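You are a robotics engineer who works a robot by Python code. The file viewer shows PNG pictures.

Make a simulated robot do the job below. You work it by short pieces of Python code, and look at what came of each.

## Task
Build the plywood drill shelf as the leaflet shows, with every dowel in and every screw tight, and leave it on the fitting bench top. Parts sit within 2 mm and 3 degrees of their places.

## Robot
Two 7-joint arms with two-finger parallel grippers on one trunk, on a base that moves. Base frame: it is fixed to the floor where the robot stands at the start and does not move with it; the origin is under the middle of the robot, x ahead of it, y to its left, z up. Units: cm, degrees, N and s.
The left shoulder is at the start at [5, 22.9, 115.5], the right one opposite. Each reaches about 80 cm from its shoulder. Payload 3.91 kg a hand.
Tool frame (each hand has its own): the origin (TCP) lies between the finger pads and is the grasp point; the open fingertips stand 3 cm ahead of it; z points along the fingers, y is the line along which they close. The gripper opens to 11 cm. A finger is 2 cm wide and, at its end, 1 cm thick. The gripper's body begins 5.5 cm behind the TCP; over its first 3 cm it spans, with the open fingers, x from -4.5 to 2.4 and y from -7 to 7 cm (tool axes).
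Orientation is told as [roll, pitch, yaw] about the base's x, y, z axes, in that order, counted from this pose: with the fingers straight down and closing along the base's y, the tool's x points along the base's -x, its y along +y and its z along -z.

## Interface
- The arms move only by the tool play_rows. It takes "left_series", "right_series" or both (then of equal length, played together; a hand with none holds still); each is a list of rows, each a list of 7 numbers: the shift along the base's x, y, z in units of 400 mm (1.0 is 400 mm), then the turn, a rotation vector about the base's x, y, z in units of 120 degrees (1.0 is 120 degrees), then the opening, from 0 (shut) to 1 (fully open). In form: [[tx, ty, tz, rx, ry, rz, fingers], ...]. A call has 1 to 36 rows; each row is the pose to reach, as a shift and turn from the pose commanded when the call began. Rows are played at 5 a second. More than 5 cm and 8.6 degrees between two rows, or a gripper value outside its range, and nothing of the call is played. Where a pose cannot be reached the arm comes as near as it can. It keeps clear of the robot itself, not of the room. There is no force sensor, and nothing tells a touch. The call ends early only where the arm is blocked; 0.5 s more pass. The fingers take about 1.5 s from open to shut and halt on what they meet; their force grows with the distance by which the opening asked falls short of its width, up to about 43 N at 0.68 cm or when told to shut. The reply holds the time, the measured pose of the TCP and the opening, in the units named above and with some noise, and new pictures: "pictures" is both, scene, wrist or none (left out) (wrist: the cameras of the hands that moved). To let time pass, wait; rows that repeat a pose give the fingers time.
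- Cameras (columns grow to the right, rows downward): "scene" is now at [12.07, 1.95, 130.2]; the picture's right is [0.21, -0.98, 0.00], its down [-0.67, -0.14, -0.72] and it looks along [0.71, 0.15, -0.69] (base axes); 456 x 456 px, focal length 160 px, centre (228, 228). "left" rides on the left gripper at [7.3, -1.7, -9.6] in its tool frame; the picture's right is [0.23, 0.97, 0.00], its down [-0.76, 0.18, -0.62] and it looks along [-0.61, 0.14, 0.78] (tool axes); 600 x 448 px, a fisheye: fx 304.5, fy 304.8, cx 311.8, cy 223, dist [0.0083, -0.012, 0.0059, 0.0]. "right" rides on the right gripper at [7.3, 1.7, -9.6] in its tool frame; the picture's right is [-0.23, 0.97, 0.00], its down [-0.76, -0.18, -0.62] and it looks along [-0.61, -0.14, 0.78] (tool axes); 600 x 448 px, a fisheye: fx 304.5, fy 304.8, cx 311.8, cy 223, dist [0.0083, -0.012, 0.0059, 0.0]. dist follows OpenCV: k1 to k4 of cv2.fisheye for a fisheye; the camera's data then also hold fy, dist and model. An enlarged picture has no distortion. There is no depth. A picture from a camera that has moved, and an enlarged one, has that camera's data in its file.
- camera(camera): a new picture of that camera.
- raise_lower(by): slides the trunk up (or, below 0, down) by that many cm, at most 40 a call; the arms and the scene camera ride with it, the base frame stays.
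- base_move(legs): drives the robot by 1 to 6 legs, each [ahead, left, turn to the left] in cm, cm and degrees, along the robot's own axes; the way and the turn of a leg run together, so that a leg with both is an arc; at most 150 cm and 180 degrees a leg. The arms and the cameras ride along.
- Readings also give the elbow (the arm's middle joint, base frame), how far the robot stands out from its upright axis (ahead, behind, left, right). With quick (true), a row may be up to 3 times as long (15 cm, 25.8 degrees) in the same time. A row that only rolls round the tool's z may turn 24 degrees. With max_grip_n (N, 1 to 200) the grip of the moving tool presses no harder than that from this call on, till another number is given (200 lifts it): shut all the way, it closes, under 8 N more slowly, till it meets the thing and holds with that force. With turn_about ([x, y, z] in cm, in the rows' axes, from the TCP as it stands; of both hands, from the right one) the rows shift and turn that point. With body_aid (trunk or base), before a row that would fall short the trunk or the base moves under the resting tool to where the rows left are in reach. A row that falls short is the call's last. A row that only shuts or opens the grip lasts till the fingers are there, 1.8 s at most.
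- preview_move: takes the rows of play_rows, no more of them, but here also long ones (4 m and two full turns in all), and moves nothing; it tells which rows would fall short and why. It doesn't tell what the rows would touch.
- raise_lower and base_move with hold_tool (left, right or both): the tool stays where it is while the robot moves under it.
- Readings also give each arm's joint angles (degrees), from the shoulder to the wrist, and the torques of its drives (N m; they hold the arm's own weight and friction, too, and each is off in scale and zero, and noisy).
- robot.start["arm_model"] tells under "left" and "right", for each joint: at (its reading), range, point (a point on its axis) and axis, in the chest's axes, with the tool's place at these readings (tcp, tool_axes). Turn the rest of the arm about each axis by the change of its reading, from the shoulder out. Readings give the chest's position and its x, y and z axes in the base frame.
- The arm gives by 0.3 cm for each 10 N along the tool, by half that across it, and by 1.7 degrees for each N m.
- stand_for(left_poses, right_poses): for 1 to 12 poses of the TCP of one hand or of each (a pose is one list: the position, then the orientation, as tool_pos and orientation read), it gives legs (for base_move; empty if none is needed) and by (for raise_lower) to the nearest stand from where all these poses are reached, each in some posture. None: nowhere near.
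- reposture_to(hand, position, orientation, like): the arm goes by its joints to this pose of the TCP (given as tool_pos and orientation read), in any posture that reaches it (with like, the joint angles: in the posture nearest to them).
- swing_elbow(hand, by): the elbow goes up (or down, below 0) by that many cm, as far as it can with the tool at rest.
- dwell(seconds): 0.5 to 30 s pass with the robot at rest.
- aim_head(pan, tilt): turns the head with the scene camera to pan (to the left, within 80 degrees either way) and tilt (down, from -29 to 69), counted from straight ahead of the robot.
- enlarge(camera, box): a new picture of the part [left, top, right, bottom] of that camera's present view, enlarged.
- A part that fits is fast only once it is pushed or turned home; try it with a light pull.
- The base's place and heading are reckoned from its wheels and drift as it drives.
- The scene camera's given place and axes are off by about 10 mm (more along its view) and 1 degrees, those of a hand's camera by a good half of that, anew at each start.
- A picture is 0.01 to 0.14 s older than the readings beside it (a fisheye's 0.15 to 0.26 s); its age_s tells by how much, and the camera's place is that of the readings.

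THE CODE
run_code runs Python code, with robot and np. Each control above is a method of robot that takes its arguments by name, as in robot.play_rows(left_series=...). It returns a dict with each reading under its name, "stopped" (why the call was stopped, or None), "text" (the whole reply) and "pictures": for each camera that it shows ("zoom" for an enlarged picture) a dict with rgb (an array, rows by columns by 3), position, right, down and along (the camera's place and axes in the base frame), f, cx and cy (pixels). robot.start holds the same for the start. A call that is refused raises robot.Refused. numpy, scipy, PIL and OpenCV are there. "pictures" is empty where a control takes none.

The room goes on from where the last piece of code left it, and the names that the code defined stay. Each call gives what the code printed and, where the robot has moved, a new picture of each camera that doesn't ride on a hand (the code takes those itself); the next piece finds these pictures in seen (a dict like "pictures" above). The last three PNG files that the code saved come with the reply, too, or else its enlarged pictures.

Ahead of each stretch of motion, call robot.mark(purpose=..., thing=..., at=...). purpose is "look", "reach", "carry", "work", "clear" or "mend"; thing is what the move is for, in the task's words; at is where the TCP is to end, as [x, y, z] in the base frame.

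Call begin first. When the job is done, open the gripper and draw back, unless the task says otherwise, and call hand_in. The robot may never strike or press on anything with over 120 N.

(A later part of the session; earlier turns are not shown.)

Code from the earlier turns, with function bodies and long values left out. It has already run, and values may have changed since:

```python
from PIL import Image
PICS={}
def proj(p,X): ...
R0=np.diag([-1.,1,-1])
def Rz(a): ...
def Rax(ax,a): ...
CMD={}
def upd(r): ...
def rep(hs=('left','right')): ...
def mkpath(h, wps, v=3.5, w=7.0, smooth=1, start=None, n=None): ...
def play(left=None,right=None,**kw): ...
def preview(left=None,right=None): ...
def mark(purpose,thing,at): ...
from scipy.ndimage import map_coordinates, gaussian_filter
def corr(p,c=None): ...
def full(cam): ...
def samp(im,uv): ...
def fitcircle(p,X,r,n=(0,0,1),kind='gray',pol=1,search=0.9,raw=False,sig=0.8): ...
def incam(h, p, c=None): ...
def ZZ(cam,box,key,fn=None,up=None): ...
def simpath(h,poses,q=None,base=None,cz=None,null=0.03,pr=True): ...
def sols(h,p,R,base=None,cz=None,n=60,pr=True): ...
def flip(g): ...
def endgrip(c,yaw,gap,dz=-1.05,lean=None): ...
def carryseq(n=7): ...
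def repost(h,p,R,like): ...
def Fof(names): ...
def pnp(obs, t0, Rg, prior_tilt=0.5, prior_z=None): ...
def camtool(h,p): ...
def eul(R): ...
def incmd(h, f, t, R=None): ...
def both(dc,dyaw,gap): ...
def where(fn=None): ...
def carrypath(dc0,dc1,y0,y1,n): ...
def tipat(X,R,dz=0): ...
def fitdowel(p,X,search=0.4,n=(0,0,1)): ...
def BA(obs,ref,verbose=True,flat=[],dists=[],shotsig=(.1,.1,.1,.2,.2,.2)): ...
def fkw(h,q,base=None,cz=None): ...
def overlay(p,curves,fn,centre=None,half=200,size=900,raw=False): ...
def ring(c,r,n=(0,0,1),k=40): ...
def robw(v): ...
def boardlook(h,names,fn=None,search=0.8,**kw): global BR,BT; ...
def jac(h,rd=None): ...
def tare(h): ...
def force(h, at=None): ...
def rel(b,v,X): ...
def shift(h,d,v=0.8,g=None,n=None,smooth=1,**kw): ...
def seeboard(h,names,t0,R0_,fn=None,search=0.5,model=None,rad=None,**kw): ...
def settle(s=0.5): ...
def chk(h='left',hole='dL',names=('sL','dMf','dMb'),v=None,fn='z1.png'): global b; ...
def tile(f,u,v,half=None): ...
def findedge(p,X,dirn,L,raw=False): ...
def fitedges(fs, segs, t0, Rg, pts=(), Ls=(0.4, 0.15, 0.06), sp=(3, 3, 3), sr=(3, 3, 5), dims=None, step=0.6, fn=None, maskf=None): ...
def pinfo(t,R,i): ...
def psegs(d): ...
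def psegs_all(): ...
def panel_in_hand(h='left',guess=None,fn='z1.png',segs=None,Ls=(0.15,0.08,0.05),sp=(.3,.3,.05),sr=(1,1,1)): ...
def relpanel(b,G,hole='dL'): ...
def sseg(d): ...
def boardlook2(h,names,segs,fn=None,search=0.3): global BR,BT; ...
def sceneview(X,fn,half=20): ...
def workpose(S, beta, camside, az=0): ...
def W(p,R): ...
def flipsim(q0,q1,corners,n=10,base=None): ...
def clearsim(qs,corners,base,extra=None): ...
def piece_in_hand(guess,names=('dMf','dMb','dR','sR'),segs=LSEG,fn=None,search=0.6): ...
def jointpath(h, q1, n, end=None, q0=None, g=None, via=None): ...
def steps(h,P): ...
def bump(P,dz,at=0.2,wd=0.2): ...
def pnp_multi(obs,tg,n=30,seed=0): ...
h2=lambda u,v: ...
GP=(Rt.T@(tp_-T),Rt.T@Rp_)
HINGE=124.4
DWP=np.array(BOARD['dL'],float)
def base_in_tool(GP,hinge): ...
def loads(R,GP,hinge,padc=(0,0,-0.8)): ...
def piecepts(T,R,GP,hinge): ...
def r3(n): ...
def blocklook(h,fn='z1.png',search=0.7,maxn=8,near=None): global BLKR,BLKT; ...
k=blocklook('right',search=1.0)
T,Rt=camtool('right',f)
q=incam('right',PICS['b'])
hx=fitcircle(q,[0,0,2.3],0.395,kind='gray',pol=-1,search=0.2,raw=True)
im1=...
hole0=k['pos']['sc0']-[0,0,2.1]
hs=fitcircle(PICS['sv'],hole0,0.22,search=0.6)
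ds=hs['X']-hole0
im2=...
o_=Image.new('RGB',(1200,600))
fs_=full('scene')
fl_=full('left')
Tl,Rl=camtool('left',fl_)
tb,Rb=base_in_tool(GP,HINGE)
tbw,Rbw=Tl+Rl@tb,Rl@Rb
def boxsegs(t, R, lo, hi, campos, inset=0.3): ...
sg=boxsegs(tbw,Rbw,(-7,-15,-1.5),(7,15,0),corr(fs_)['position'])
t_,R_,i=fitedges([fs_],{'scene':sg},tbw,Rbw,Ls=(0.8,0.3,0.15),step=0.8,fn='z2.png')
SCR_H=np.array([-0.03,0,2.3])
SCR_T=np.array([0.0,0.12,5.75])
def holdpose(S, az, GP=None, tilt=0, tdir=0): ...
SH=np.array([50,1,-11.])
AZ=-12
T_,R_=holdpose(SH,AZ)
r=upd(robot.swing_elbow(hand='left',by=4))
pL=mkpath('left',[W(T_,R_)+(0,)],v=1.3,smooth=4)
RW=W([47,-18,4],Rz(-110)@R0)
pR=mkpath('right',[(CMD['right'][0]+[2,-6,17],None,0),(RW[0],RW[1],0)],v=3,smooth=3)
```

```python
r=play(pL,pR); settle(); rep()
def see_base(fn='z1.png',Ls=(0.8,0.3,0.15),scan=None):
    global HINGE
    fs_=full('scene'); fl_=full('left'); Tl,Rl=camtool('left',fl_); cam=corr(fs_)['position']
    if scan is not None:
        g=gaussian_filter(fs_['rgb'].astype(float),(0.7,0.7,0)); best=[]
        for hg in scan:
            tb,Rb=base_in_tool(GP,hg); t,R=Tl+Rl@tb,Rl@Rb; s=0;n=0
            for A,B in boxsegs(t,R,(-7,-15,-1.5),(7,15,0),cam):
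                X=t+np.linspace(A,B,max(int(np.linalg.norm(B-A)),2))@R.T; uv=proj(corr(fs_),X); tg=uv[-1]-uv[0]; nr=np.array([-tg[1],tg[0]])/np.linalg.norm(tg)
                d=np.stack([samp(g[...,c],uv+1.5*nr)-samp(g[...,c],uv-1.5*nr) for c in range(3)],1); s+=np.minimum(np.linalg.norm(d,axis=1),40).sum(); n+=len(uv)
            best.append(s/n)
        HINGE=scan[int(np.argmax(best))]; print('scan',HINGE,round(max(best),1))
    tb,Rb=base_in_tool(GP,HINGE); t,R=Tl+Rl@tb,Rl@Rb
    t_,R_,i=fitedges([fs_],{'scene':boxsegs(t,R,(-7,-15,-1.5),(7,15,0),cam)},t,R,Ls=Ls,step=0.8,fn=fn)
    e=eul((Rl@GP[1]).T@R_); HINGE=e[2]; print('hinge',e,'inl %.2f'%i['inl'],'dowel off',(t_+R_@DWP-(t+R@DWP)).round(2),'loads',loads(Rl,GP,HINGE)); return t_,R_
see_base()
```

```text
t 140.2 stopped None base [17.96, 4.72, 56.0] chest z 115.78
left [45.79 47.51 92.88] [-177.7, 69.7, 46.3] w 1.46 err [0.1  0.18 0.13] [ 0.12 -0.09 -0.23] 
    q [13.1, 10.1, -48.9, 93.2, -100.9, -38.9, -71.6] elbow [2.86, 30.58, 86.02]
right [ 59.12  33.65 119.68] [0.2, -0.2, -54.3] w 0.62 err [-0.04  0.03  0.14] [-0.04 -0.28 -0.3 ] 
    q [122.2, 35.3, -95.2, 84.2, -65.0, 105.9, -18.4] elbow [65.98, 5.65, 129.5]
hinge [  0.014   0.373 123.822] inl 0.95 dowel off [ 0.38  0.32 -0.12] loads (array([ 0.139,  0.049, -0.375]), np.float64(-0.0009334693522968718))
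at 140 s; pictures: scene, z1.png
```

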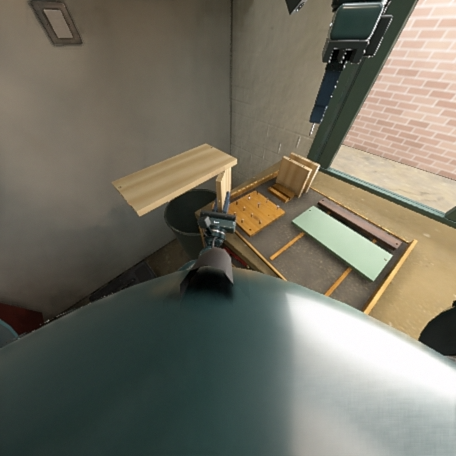

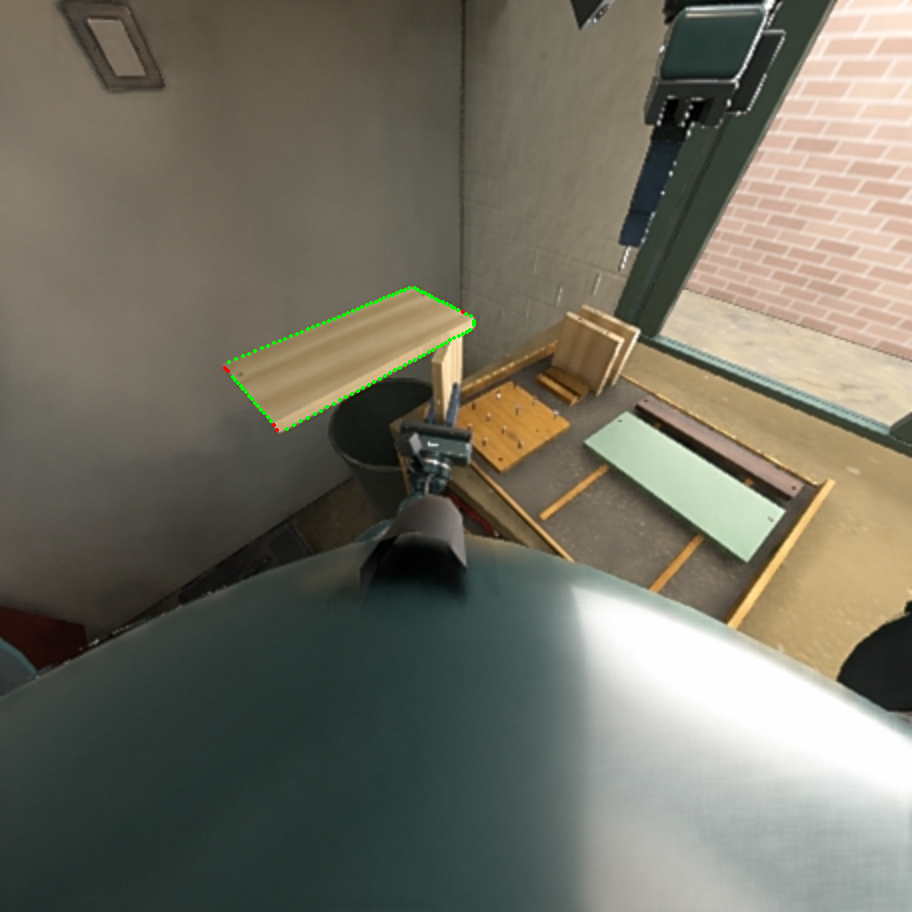

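```python
TIL=[0.0,175.0]
def tiltpath(seq,rate=(1.3,5.0)):
    out=[]
    for g1,d1 in seq:
        g0,d0=TIL; n=int(max(np.ceil(abs(g1-g0)/rate[0]),np.ceil(abs(d1-d0)/rate[1]),1))
        for k in range(1,n+1): out.append(list(W(*holdpose(SH,AZ,tilt=g0+(g1-g0)*k/n,tdir=d0+(d1-d0)*k/n)))+[0])
        TIL[:]=[g1,d1]
    return out
pT=tiltpath([(14,175),(14,205)]); print(len(pT),steps('left',pT),preview(pT)); print([loads(pT[-1][1],GP,hg) for hg in(124,90,50)])
r=play(left=pT); settle(1.0); rep(['left'])
see_base(scan=np.arange(-10,135,1.0))
```

```text
17 (np.float64(0.24), np.float64(1.27)) every row is in reach
[(array([ 0.192,  0.138, -0.271]), np.float64(-0.13080372035095966)), (array([ 0.076,  0.297, -0.033]), np.float64(-0.1017838643355447)), (array([-0.121,  0.262,  0.277]), np.float64(-0.024610325385793295))]
t 145.1 stopped None base [17.96, 4.72, 56.0] chest z 115.78
left [45.65 47.25 92.97] [-162.8, 57.6, 60.2] w 1.46 err [-0.04 -0.08 -0.02] [-0.14  0.22  0.24] 
    q [18.9, 12.9, -55.6, 85.3, -115.6, -48.3, -61.2] elbow [3.22, 33.7, 87.13]
scan 60.0 38.6
hinge [-0.447  0.209 60.327] inl 0.72 dowel off [ 0.31  0.18 -0.03] loads (array([-0.068,  0.294,  0.203]), np.float64(-0.04895165696437396))
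at 145 s; pictures: scene, z1.png
```

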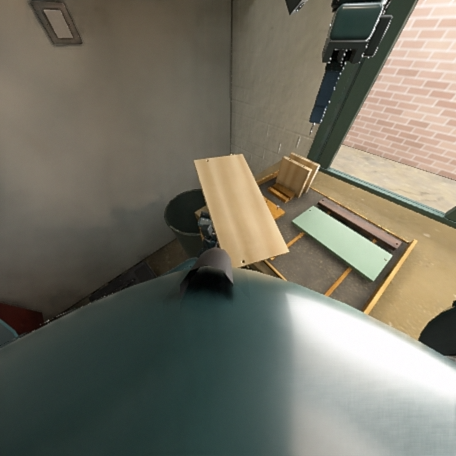

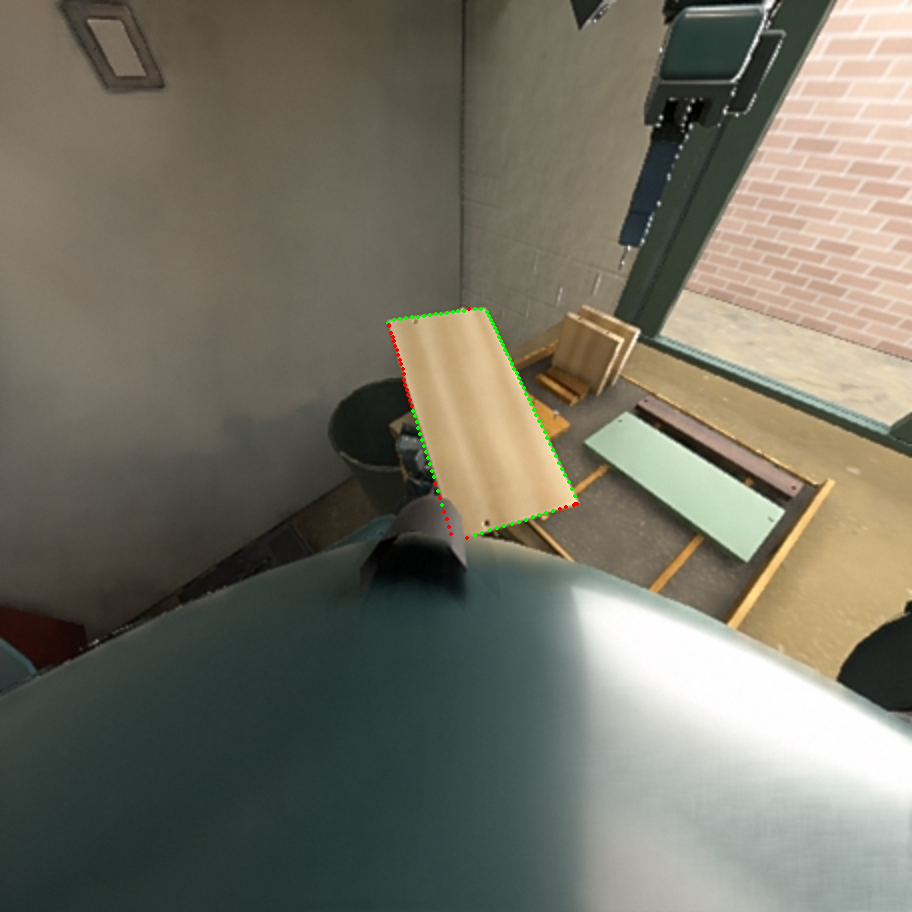

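```python
settle(0.5); see_base(fn=None)
pT=tiltpath([(14,247)],rate=(1.3,3.0)); print(len(pT),steps('left',pT),preview(pT)); print([loads(pT[-1][1],GP,hg) for hg in(20,)])
r=play(left=pT); settle(1.0); rep(['left'])
see_base(scan=np.arange(-10,70,1.0))
```

```text
hinge [-0.183  0.187 60.329] inl 0.71 dowel off [ 0.3   0.22 -0.04] loads (array([-0.068,  0.294,  0.203]), np.float64(-0.048379918919558375))
14 (np.float64(0.0), np.float64(0.73)) every row is in reach
[(array([-0.213,  0.013,  0.511]), np.float64(-0.050896910205628275))]
t 149.6 stopped None base [17.96, 4.72, 56.0] chest z 115.78
left [45.79 47.36 92.99] [-145.9, 63.0, 75.6] w 1.46 err [ 0.1   0.03 -0.  ] [ 0.12  0.24 -0.23] 
    q [14.4, 13.0, -49.8, 93.0, -106.1, -36.2, -77.5] elbow [1.75, 32.14, 86.68]
scan 16.0 38.2
hinge [-1.237  0.087 15.975] inl 0.98 dowel off [ 0.17 -0.01 -0.03] loads (array([-0.228, -0.019,  0.528]), np.float64(-0.044642085049305))
at 150 s; pictures: scene, z1.png
```

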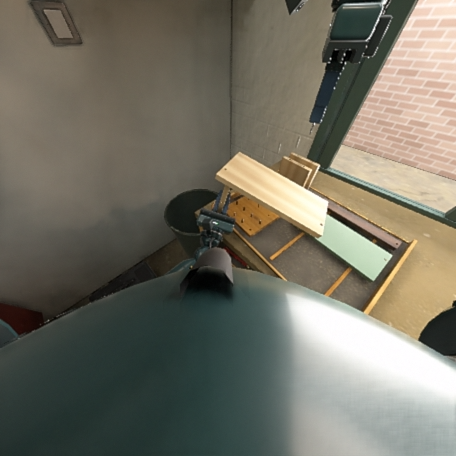

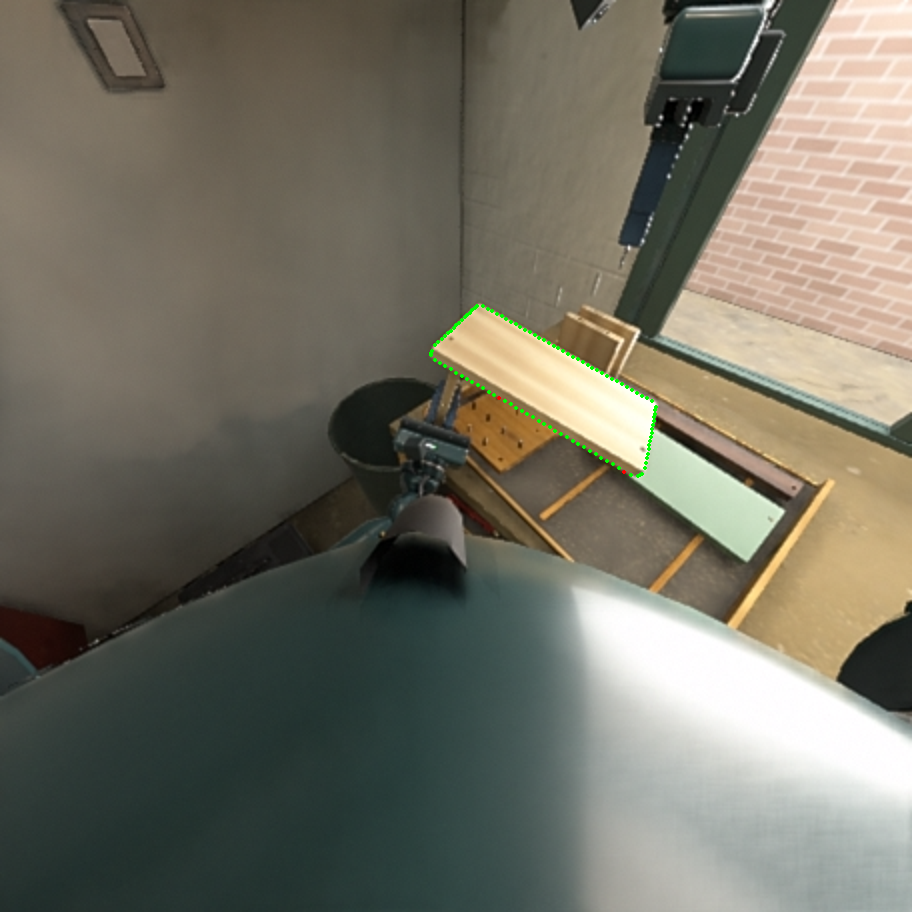

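```python
pT=tiltpath([(14,262)],rate=(1.3,1.5)); r=play(left=pT); settle(1.0); t_,R_=see_base(scan=np.arange(-10,20,0.5))
def cornerview(fn='z2.png'):
    fl_=full('left'); Tl,Rl=camtool('left',fl_); X=Tl+Rl@(GP[0]+GP[1]@[7,14.25,1.5]); return sceneview(X,fn,half=20)
cornerview()
```

```text
scan 5.0 38.4
hinge [-1.356 -0.026  4.7  ] inl 1.00 dowel off [0.07 0.02 0.03] loads (array([-0.238, -0.143,  0.571]), np.float64(-0.05138300607700531))
at 154 s; pictures: scene, z1.png, z2.png
```

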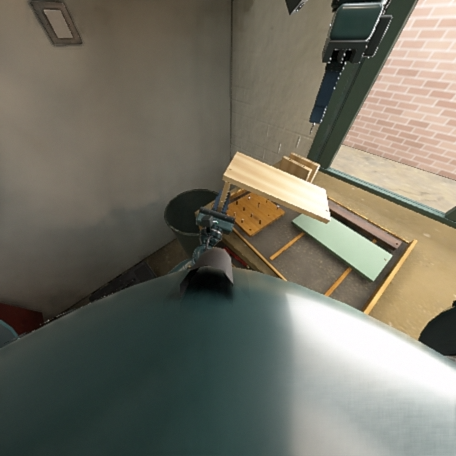

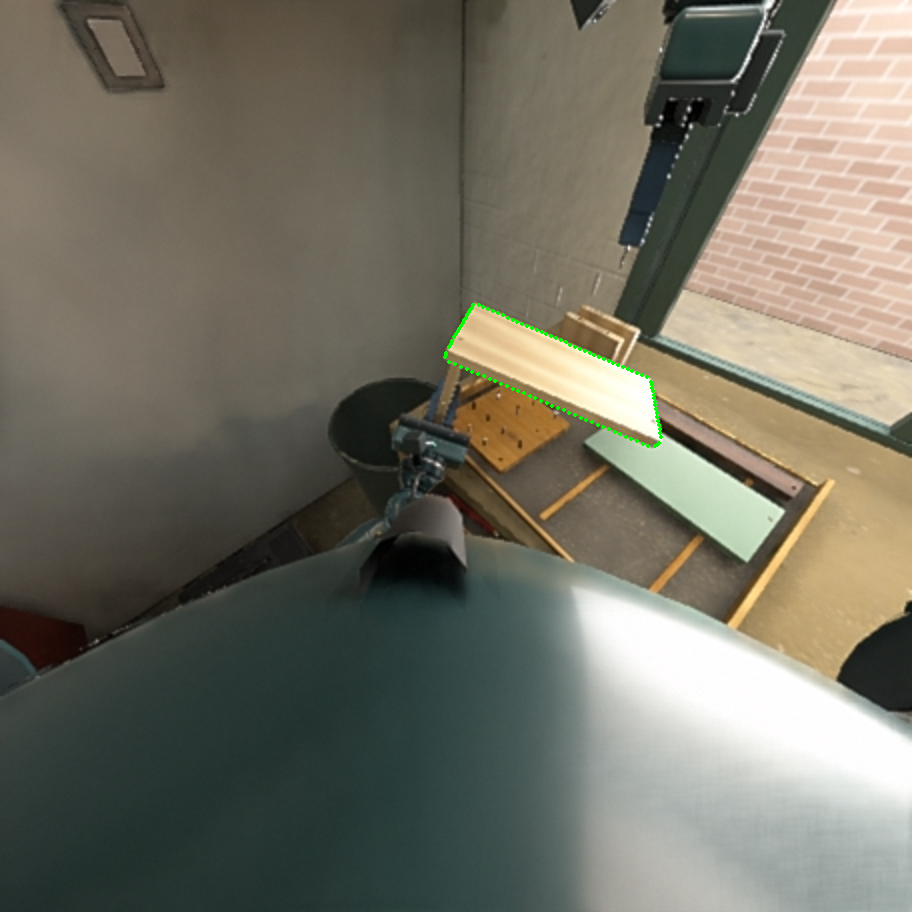

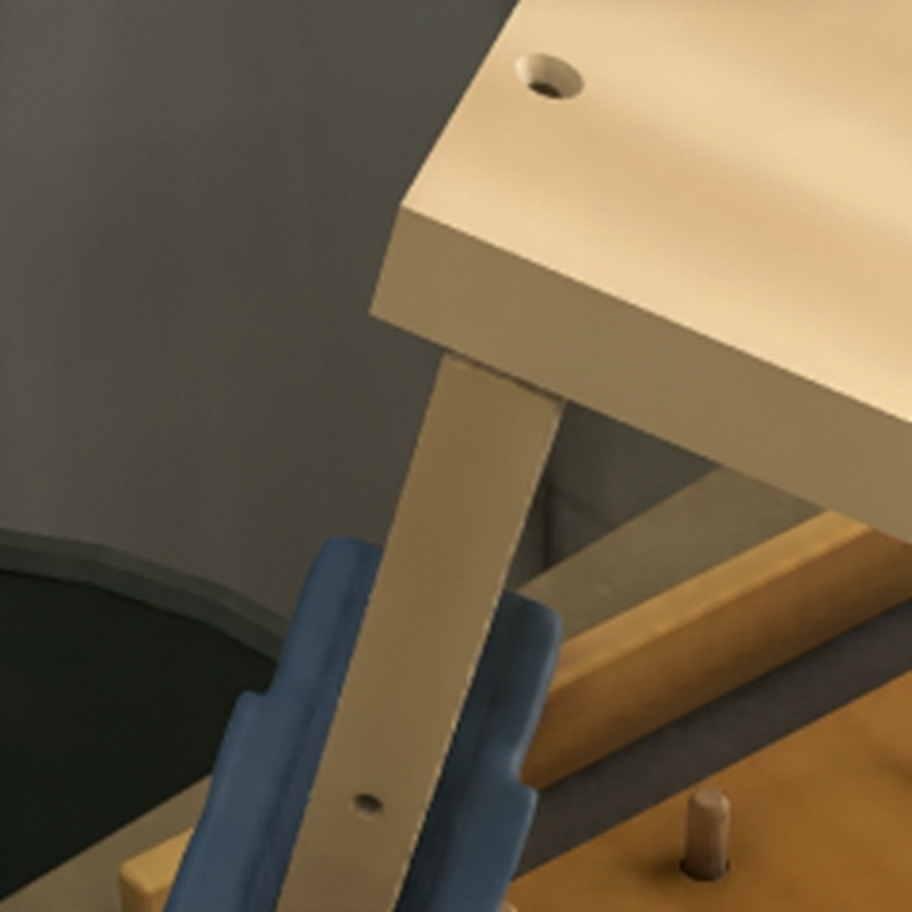

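```python
pT=tiltpath([(14,266.5)],rate=(1.3,0.9)); r=play(left=pT); settle(1.0); t_,R_=see_base(fn=None); cornerview('z1.png')
```

```text
hinge [-1.372 -0.115  3.53 ] inl 0.98 dowel off [ 0.19  0.06 -0.36] loads (array([-0.232, -0.162,  0.575]), np.float64(-0.057609138160887204))
at 156 s; pictures: scene, z1.png
```

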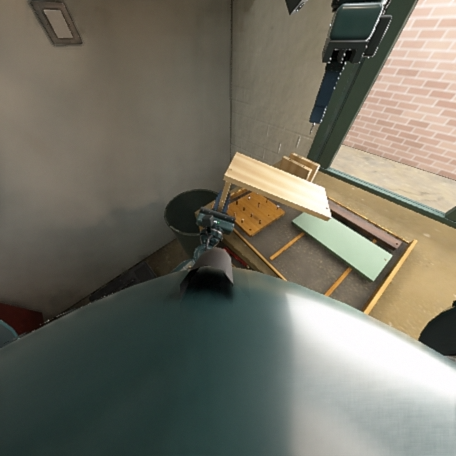

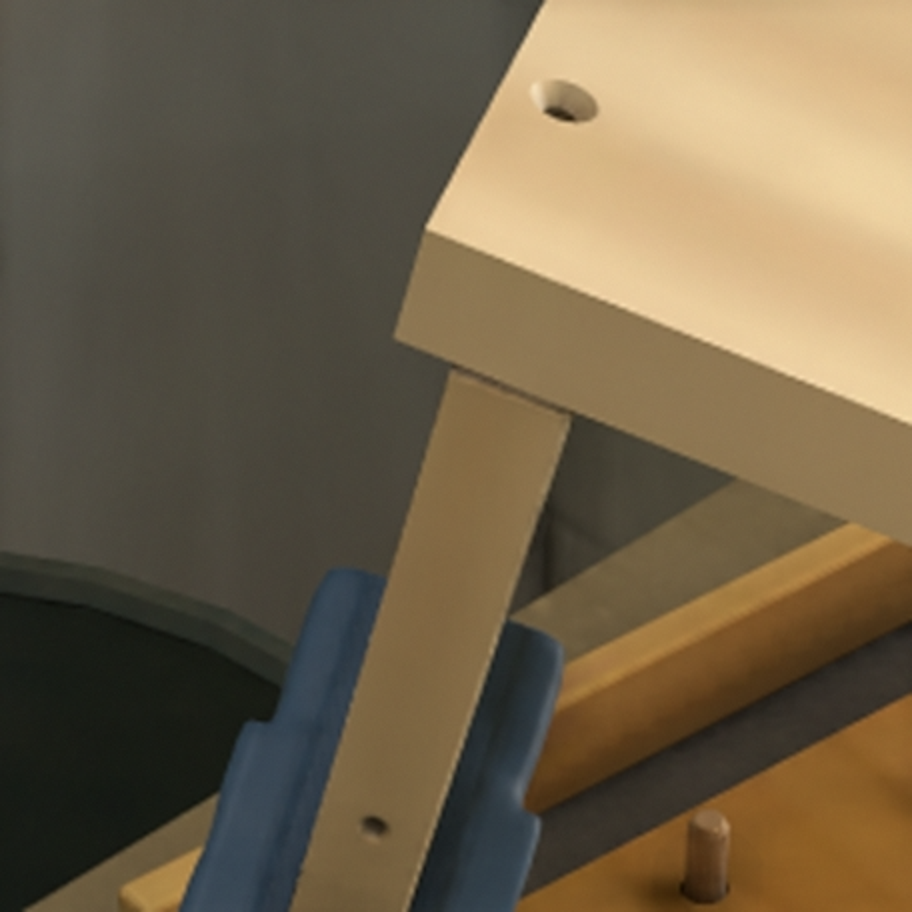

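```python
pT=tiltpath([(14,270.1)],rate=(1.3,0.72)); r=play(left=pT); settle(1.0); t_,R_=see_base(fn=None); cornerview('z1.png')
```

```text
hinge [-1.403 -0.12   0.226] inl 0.99 dowel off [ 0.14  0.12 -0.03] loads (array([-0.237, -0.196,  0.582]), np.float64(-0.05605745036921192))
at 158 s; pictures: scene, z1.png
```

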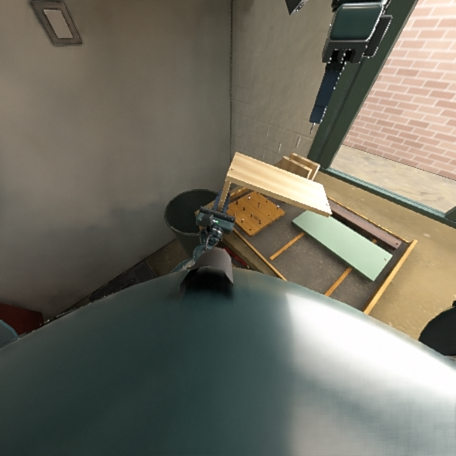

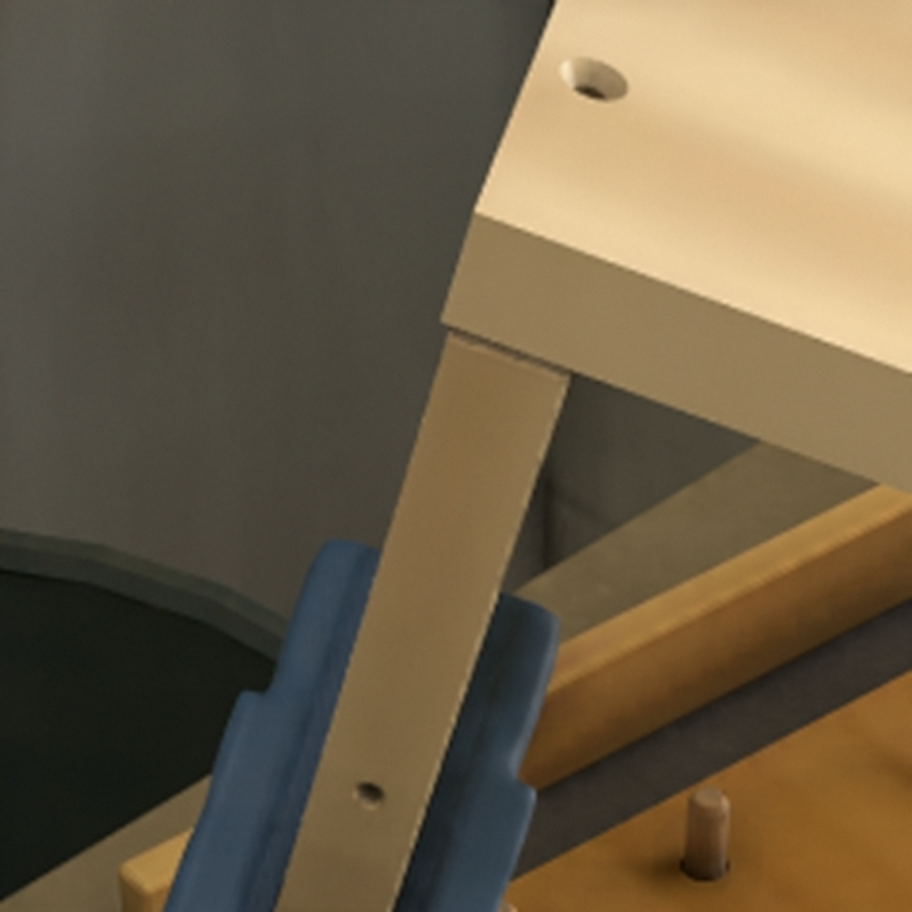

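```python
import inspect
rep()
fs=full('scene'); 
from PIL import Image
Image.fromarray(fs['rgb']).resize((912,912),Image.LANCZOS).save('z0.png')
see_base('z1.png')
cornerview('z2.png')
print(TIL,SH,AZ,HINGE)
```

```text
t 158.1 stopped None base [17.96, 4.72, 56.0] chest z 115.78
left [45.73 47.47 92.92] [-139.1, 67.4, 82.6] w 1.46 err [ 0.04  0.14 -0.07] [ 0.23 -0.1  -0.09] 
    q [10.8, 10.6, -45.0, 96.9, -96.8, -30.1, -89.4] elbow [2.28, 30.07, 85.61]
right [ 59.15  33.67 119.66] [0.2, -0.2, -54.3] w 0.62 err [-0.01  0.05  0.12] [-0.04 -0.28 -0.3 ] 
    q [122.2, 35.3, -95.2, 84.1, -65.0, 105.9, -18.5] elbow [65.98, 5.65, 129.5]
hinge [-1.403 -0.12   0.226] inl 0.99 dowel off [ 0.14  0.12 -0.03] loads (array([-0.237, -0.196,  0.582]), np.float64(-0.056056377567005426))
[14, 270.1] [ 50.   1. -11.] -12 0.2255953848246117
at 158 s; pictures: z0.png, z1.png, z2.png
```

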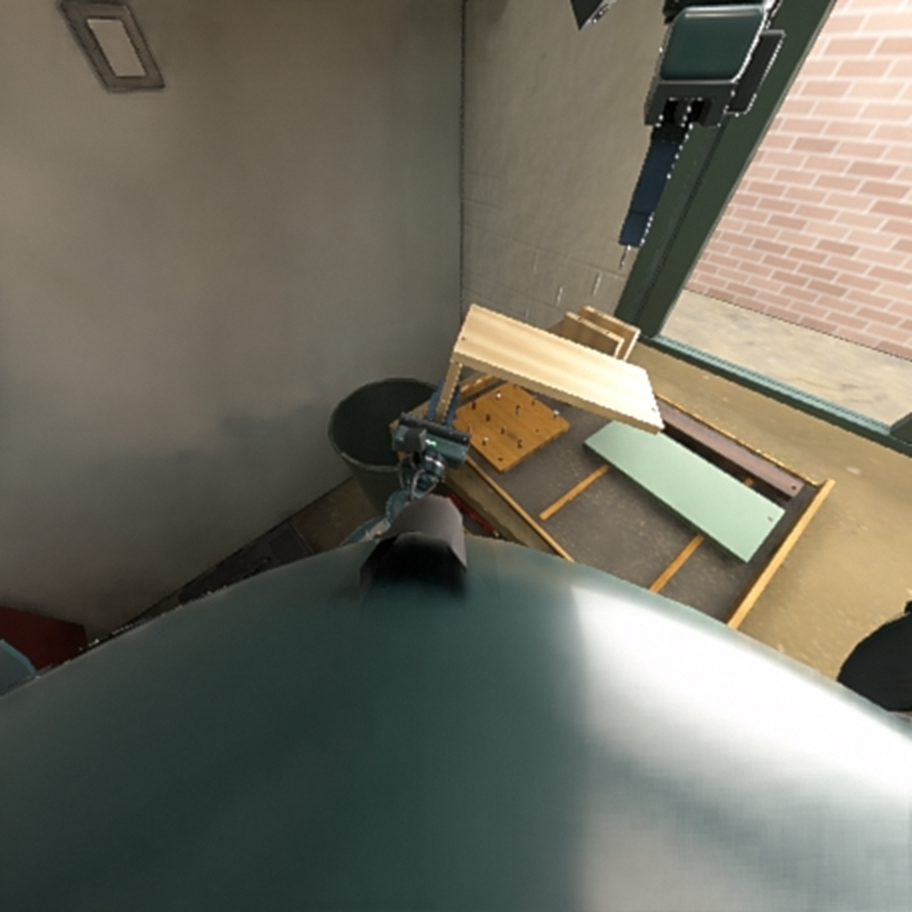

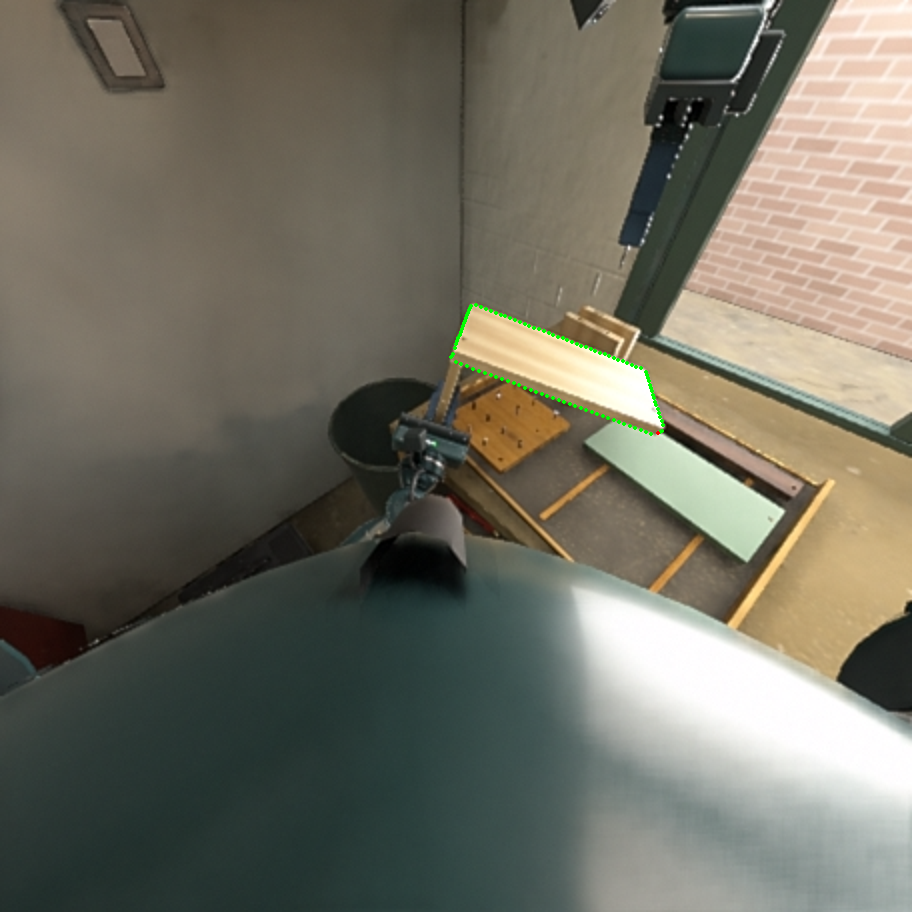

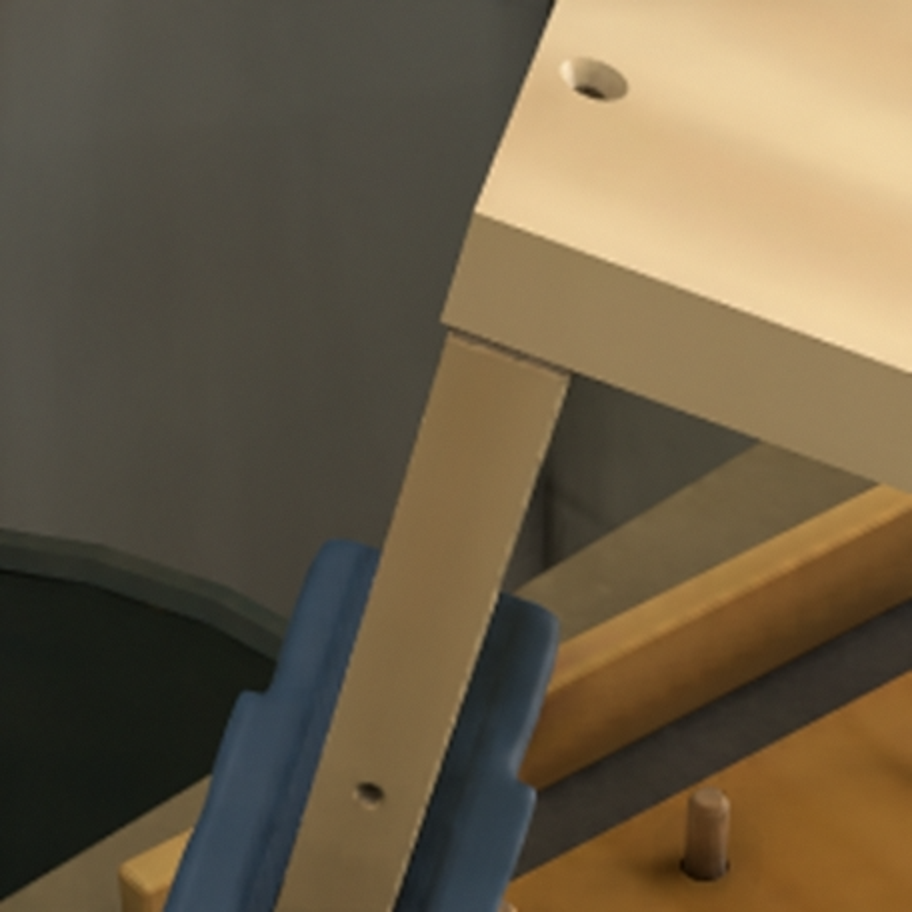

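```python
mark('mend','base and side panel',CMD['left'][0])
play(left=tiltpath([(14,270.8)],rate=(1.3,0.4)))
settle()
see_base('z1.png'); cornerview('z2.png')
```

```text
hinge [-1.422 -0.187 -1.131] inl 0.97 dowel off [ 0.12  0.07 -0.14] loads (array([-0.235, -0.213,  0.584]), np.float64(-0.057616368942922))
at 159 s; pictures: scene, z1.png, z2.png
```

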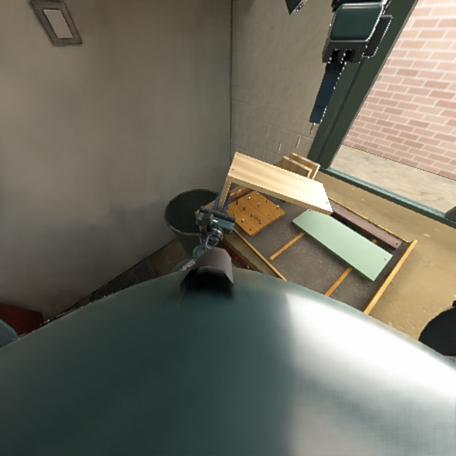

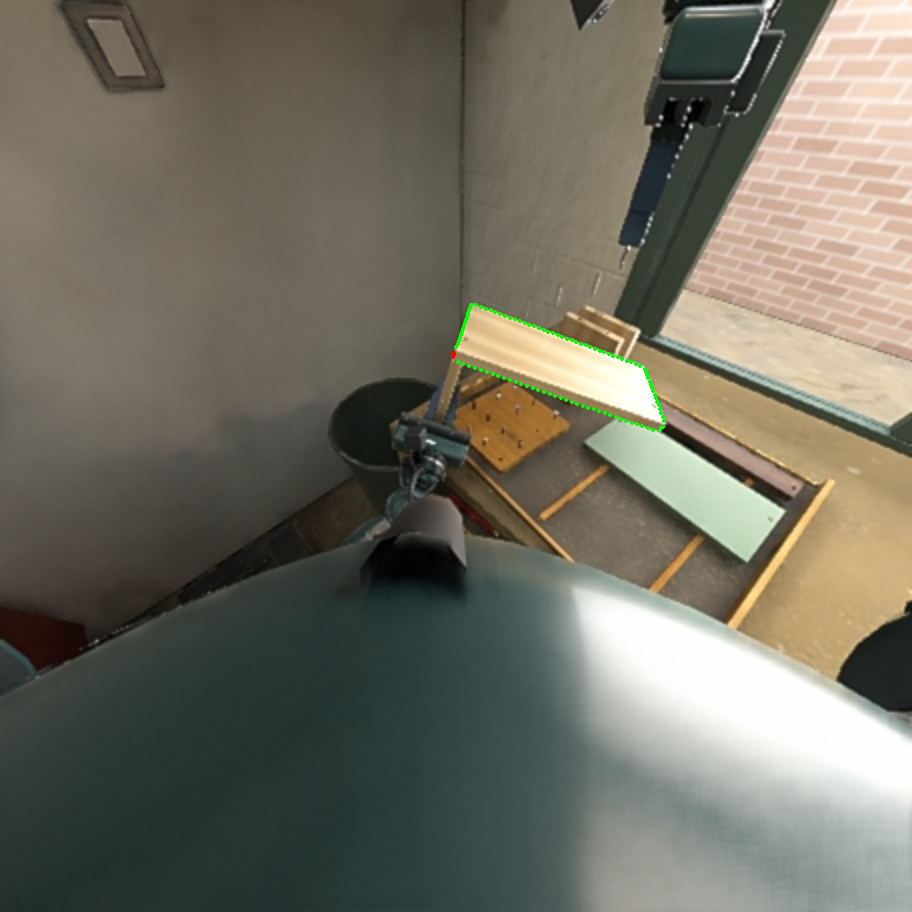

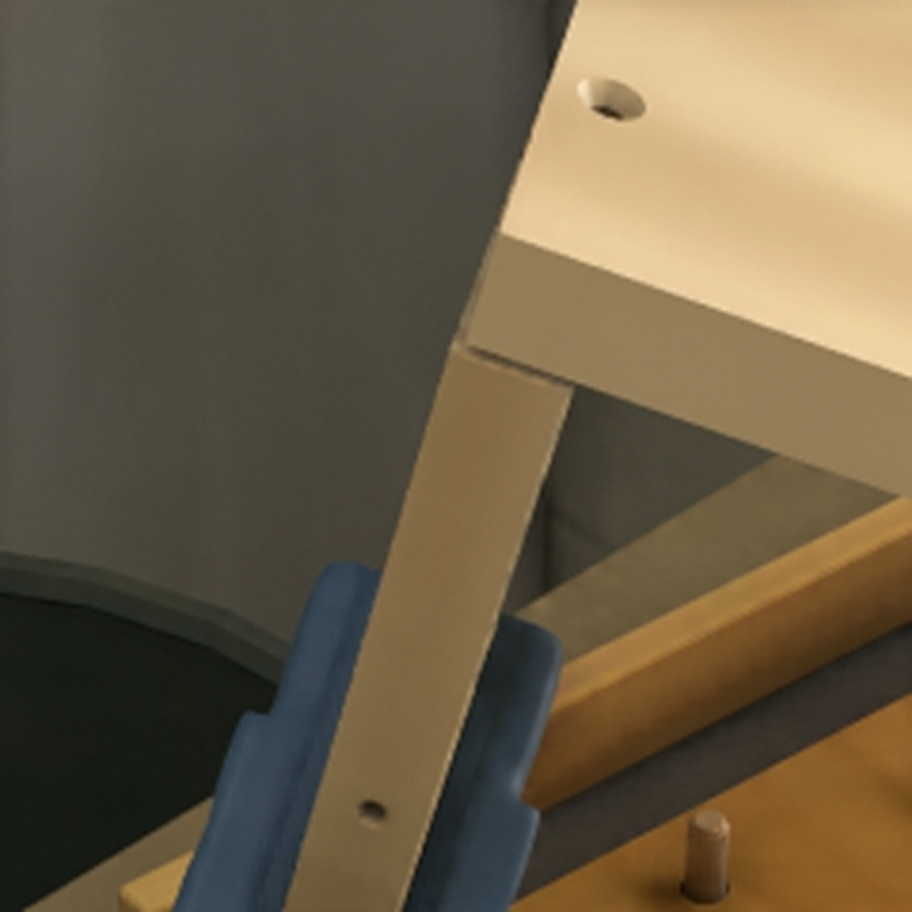

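```python
Sw,_=W(np.array(SH,float),np.eye(3)); print(Sw, SCR_H, SCR_T)
Rr=CMD['right'][1]
tgt=Sw-Rr@np.array(SCR_T)+[0,0,2.0]
pr=mkpath('right',[(tgt+[0,0,3],Rr,0),(tgt,Rr,0,1.5)],v=2.2)
print(len(pr)); print(preview(right=pr))
```

```text
[ 45.091  46.731 104.78 ] [-0.03  0.    2.3 ] [0.   0.12 5.75]
12
every row is in reach
at 159 s; pictures: scene
```

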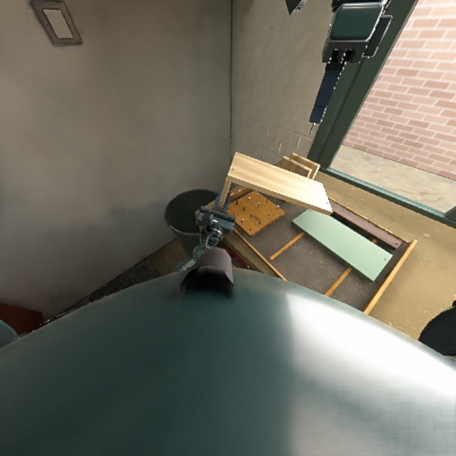

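```python
mark('carry','screw',tgt)
pl=tiltpath([(0,TIL[1])],rate=(1.3,5))
play(left=pl,right=pr)
settle(); rep()
see_base('z1.png'); cornerview('z2.png')
fr=full('right'); Image.fromarray(fr['rgb']).resize((1200,896),Image.LANCZOS).save('z3.png')
```

```text
t 162.8 stopped None base [17.96, 4.72, 56.0] chest z 115.65
left [45.63 47.34 93.06] [-177.6, 69.9, 46.6] w 1.46 err [-0.06  0.01  0.07] [-0.01  0.08 -0.03] 
    q [11.9, 9.3, -47.3, 94.1, -101.5, -37.5, -72.5] elbow [2.97, 30.0, 85.62]
right [ 45.    46.64 112.54] [0.1, 0.0, -54.4] w 0.62 err [ 0.01 -0.02  0.01] [ 0.06 -0.08 -0.4 ] 
    q [113.6, 5.8, -96.5, 66.5, -67.0, 95.8, -9.0] elbow [56.86, 19.16, 127.85]
hinge [-1.468 -0.086 -1.183] inl 0.98 dowel off [ 0.14 -0.02 -0.1 ] loads (array([-0.186, -0.193,  0.499]), np.float64(-0.00022428035349387037))
at 163 s; pictures: scene, z1.png, z2.png, z3.png
```

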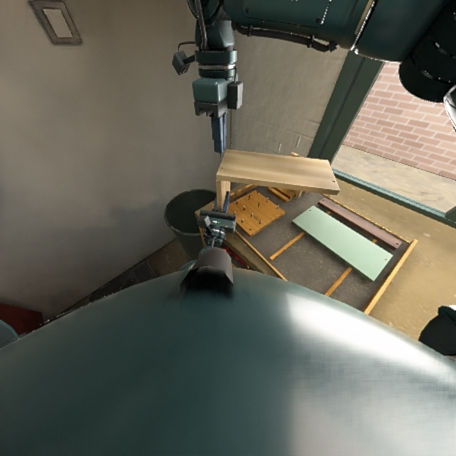

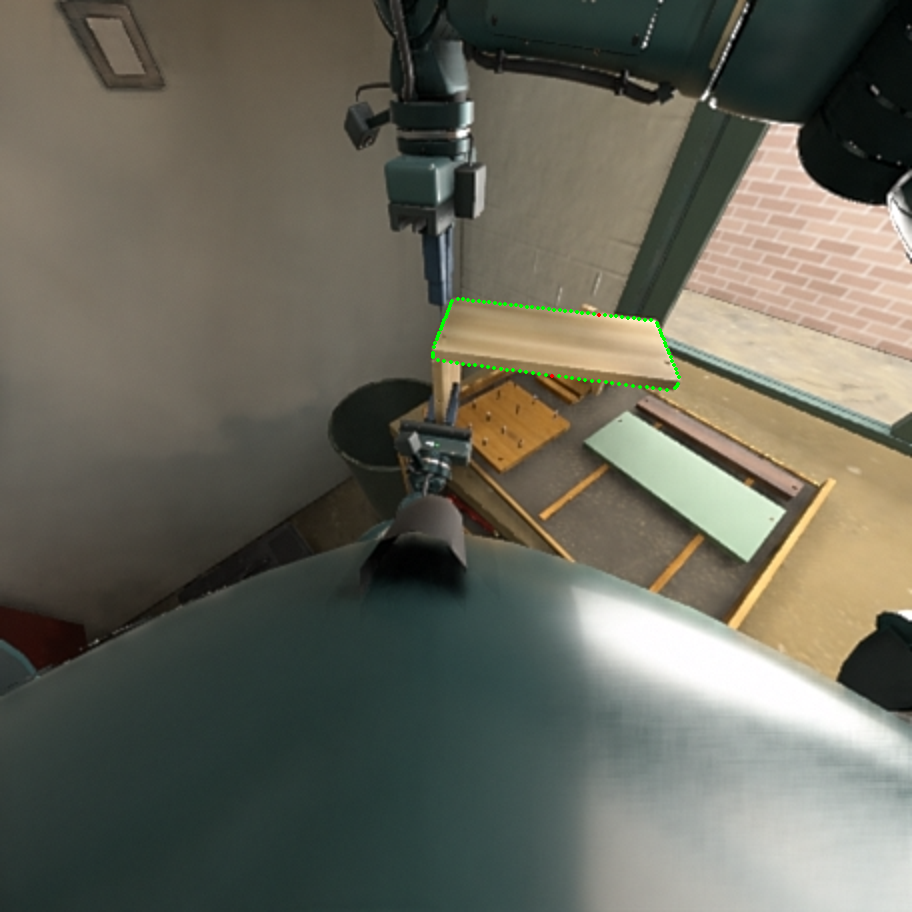

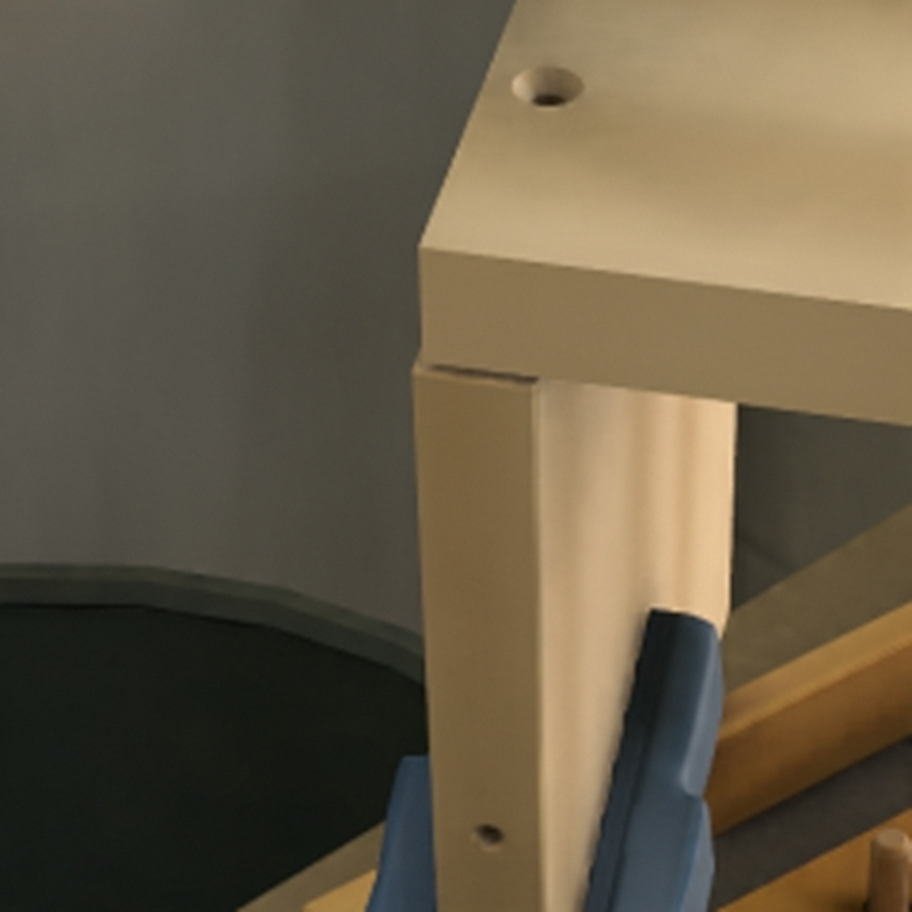

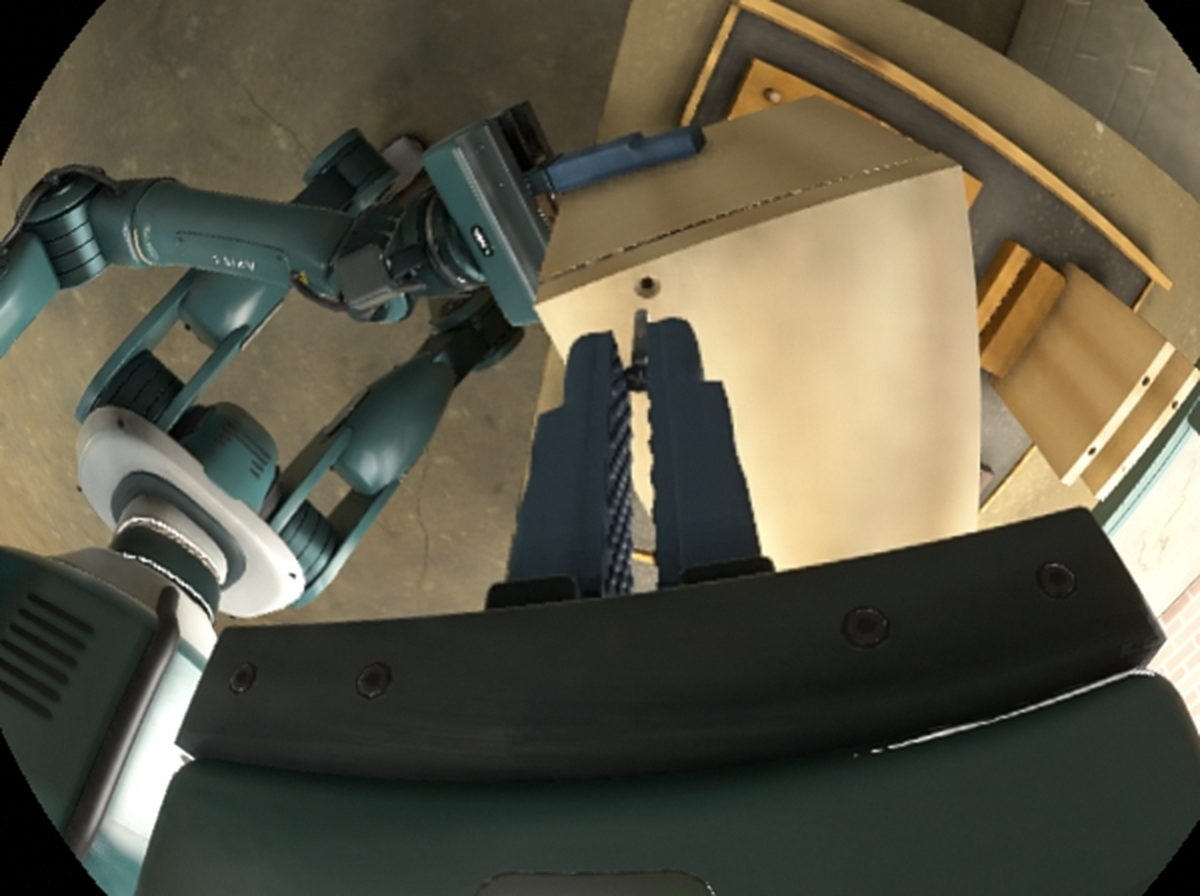

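```python
fr=full('right'); fs=full('scene')
a=ZZ('right',[270,110,370,210],'r1','z1.png',1.5)
b=ZZ('right',[260,50,490,200],'r2','z2.png',1.5)
u,v=proj(corr(fs),Sw+[0,0,1.5])[0]; c=ZZ('scene',[u-18,v-18,u+18,v+18],'s1','z3.png',2)
print(a['rgb'].shape,c['rgb'].shape)
```

```text
(600, 600, 3) (456, 456, 3)
at 163 s; pictures: z1.png, z2.png, z3.png
```

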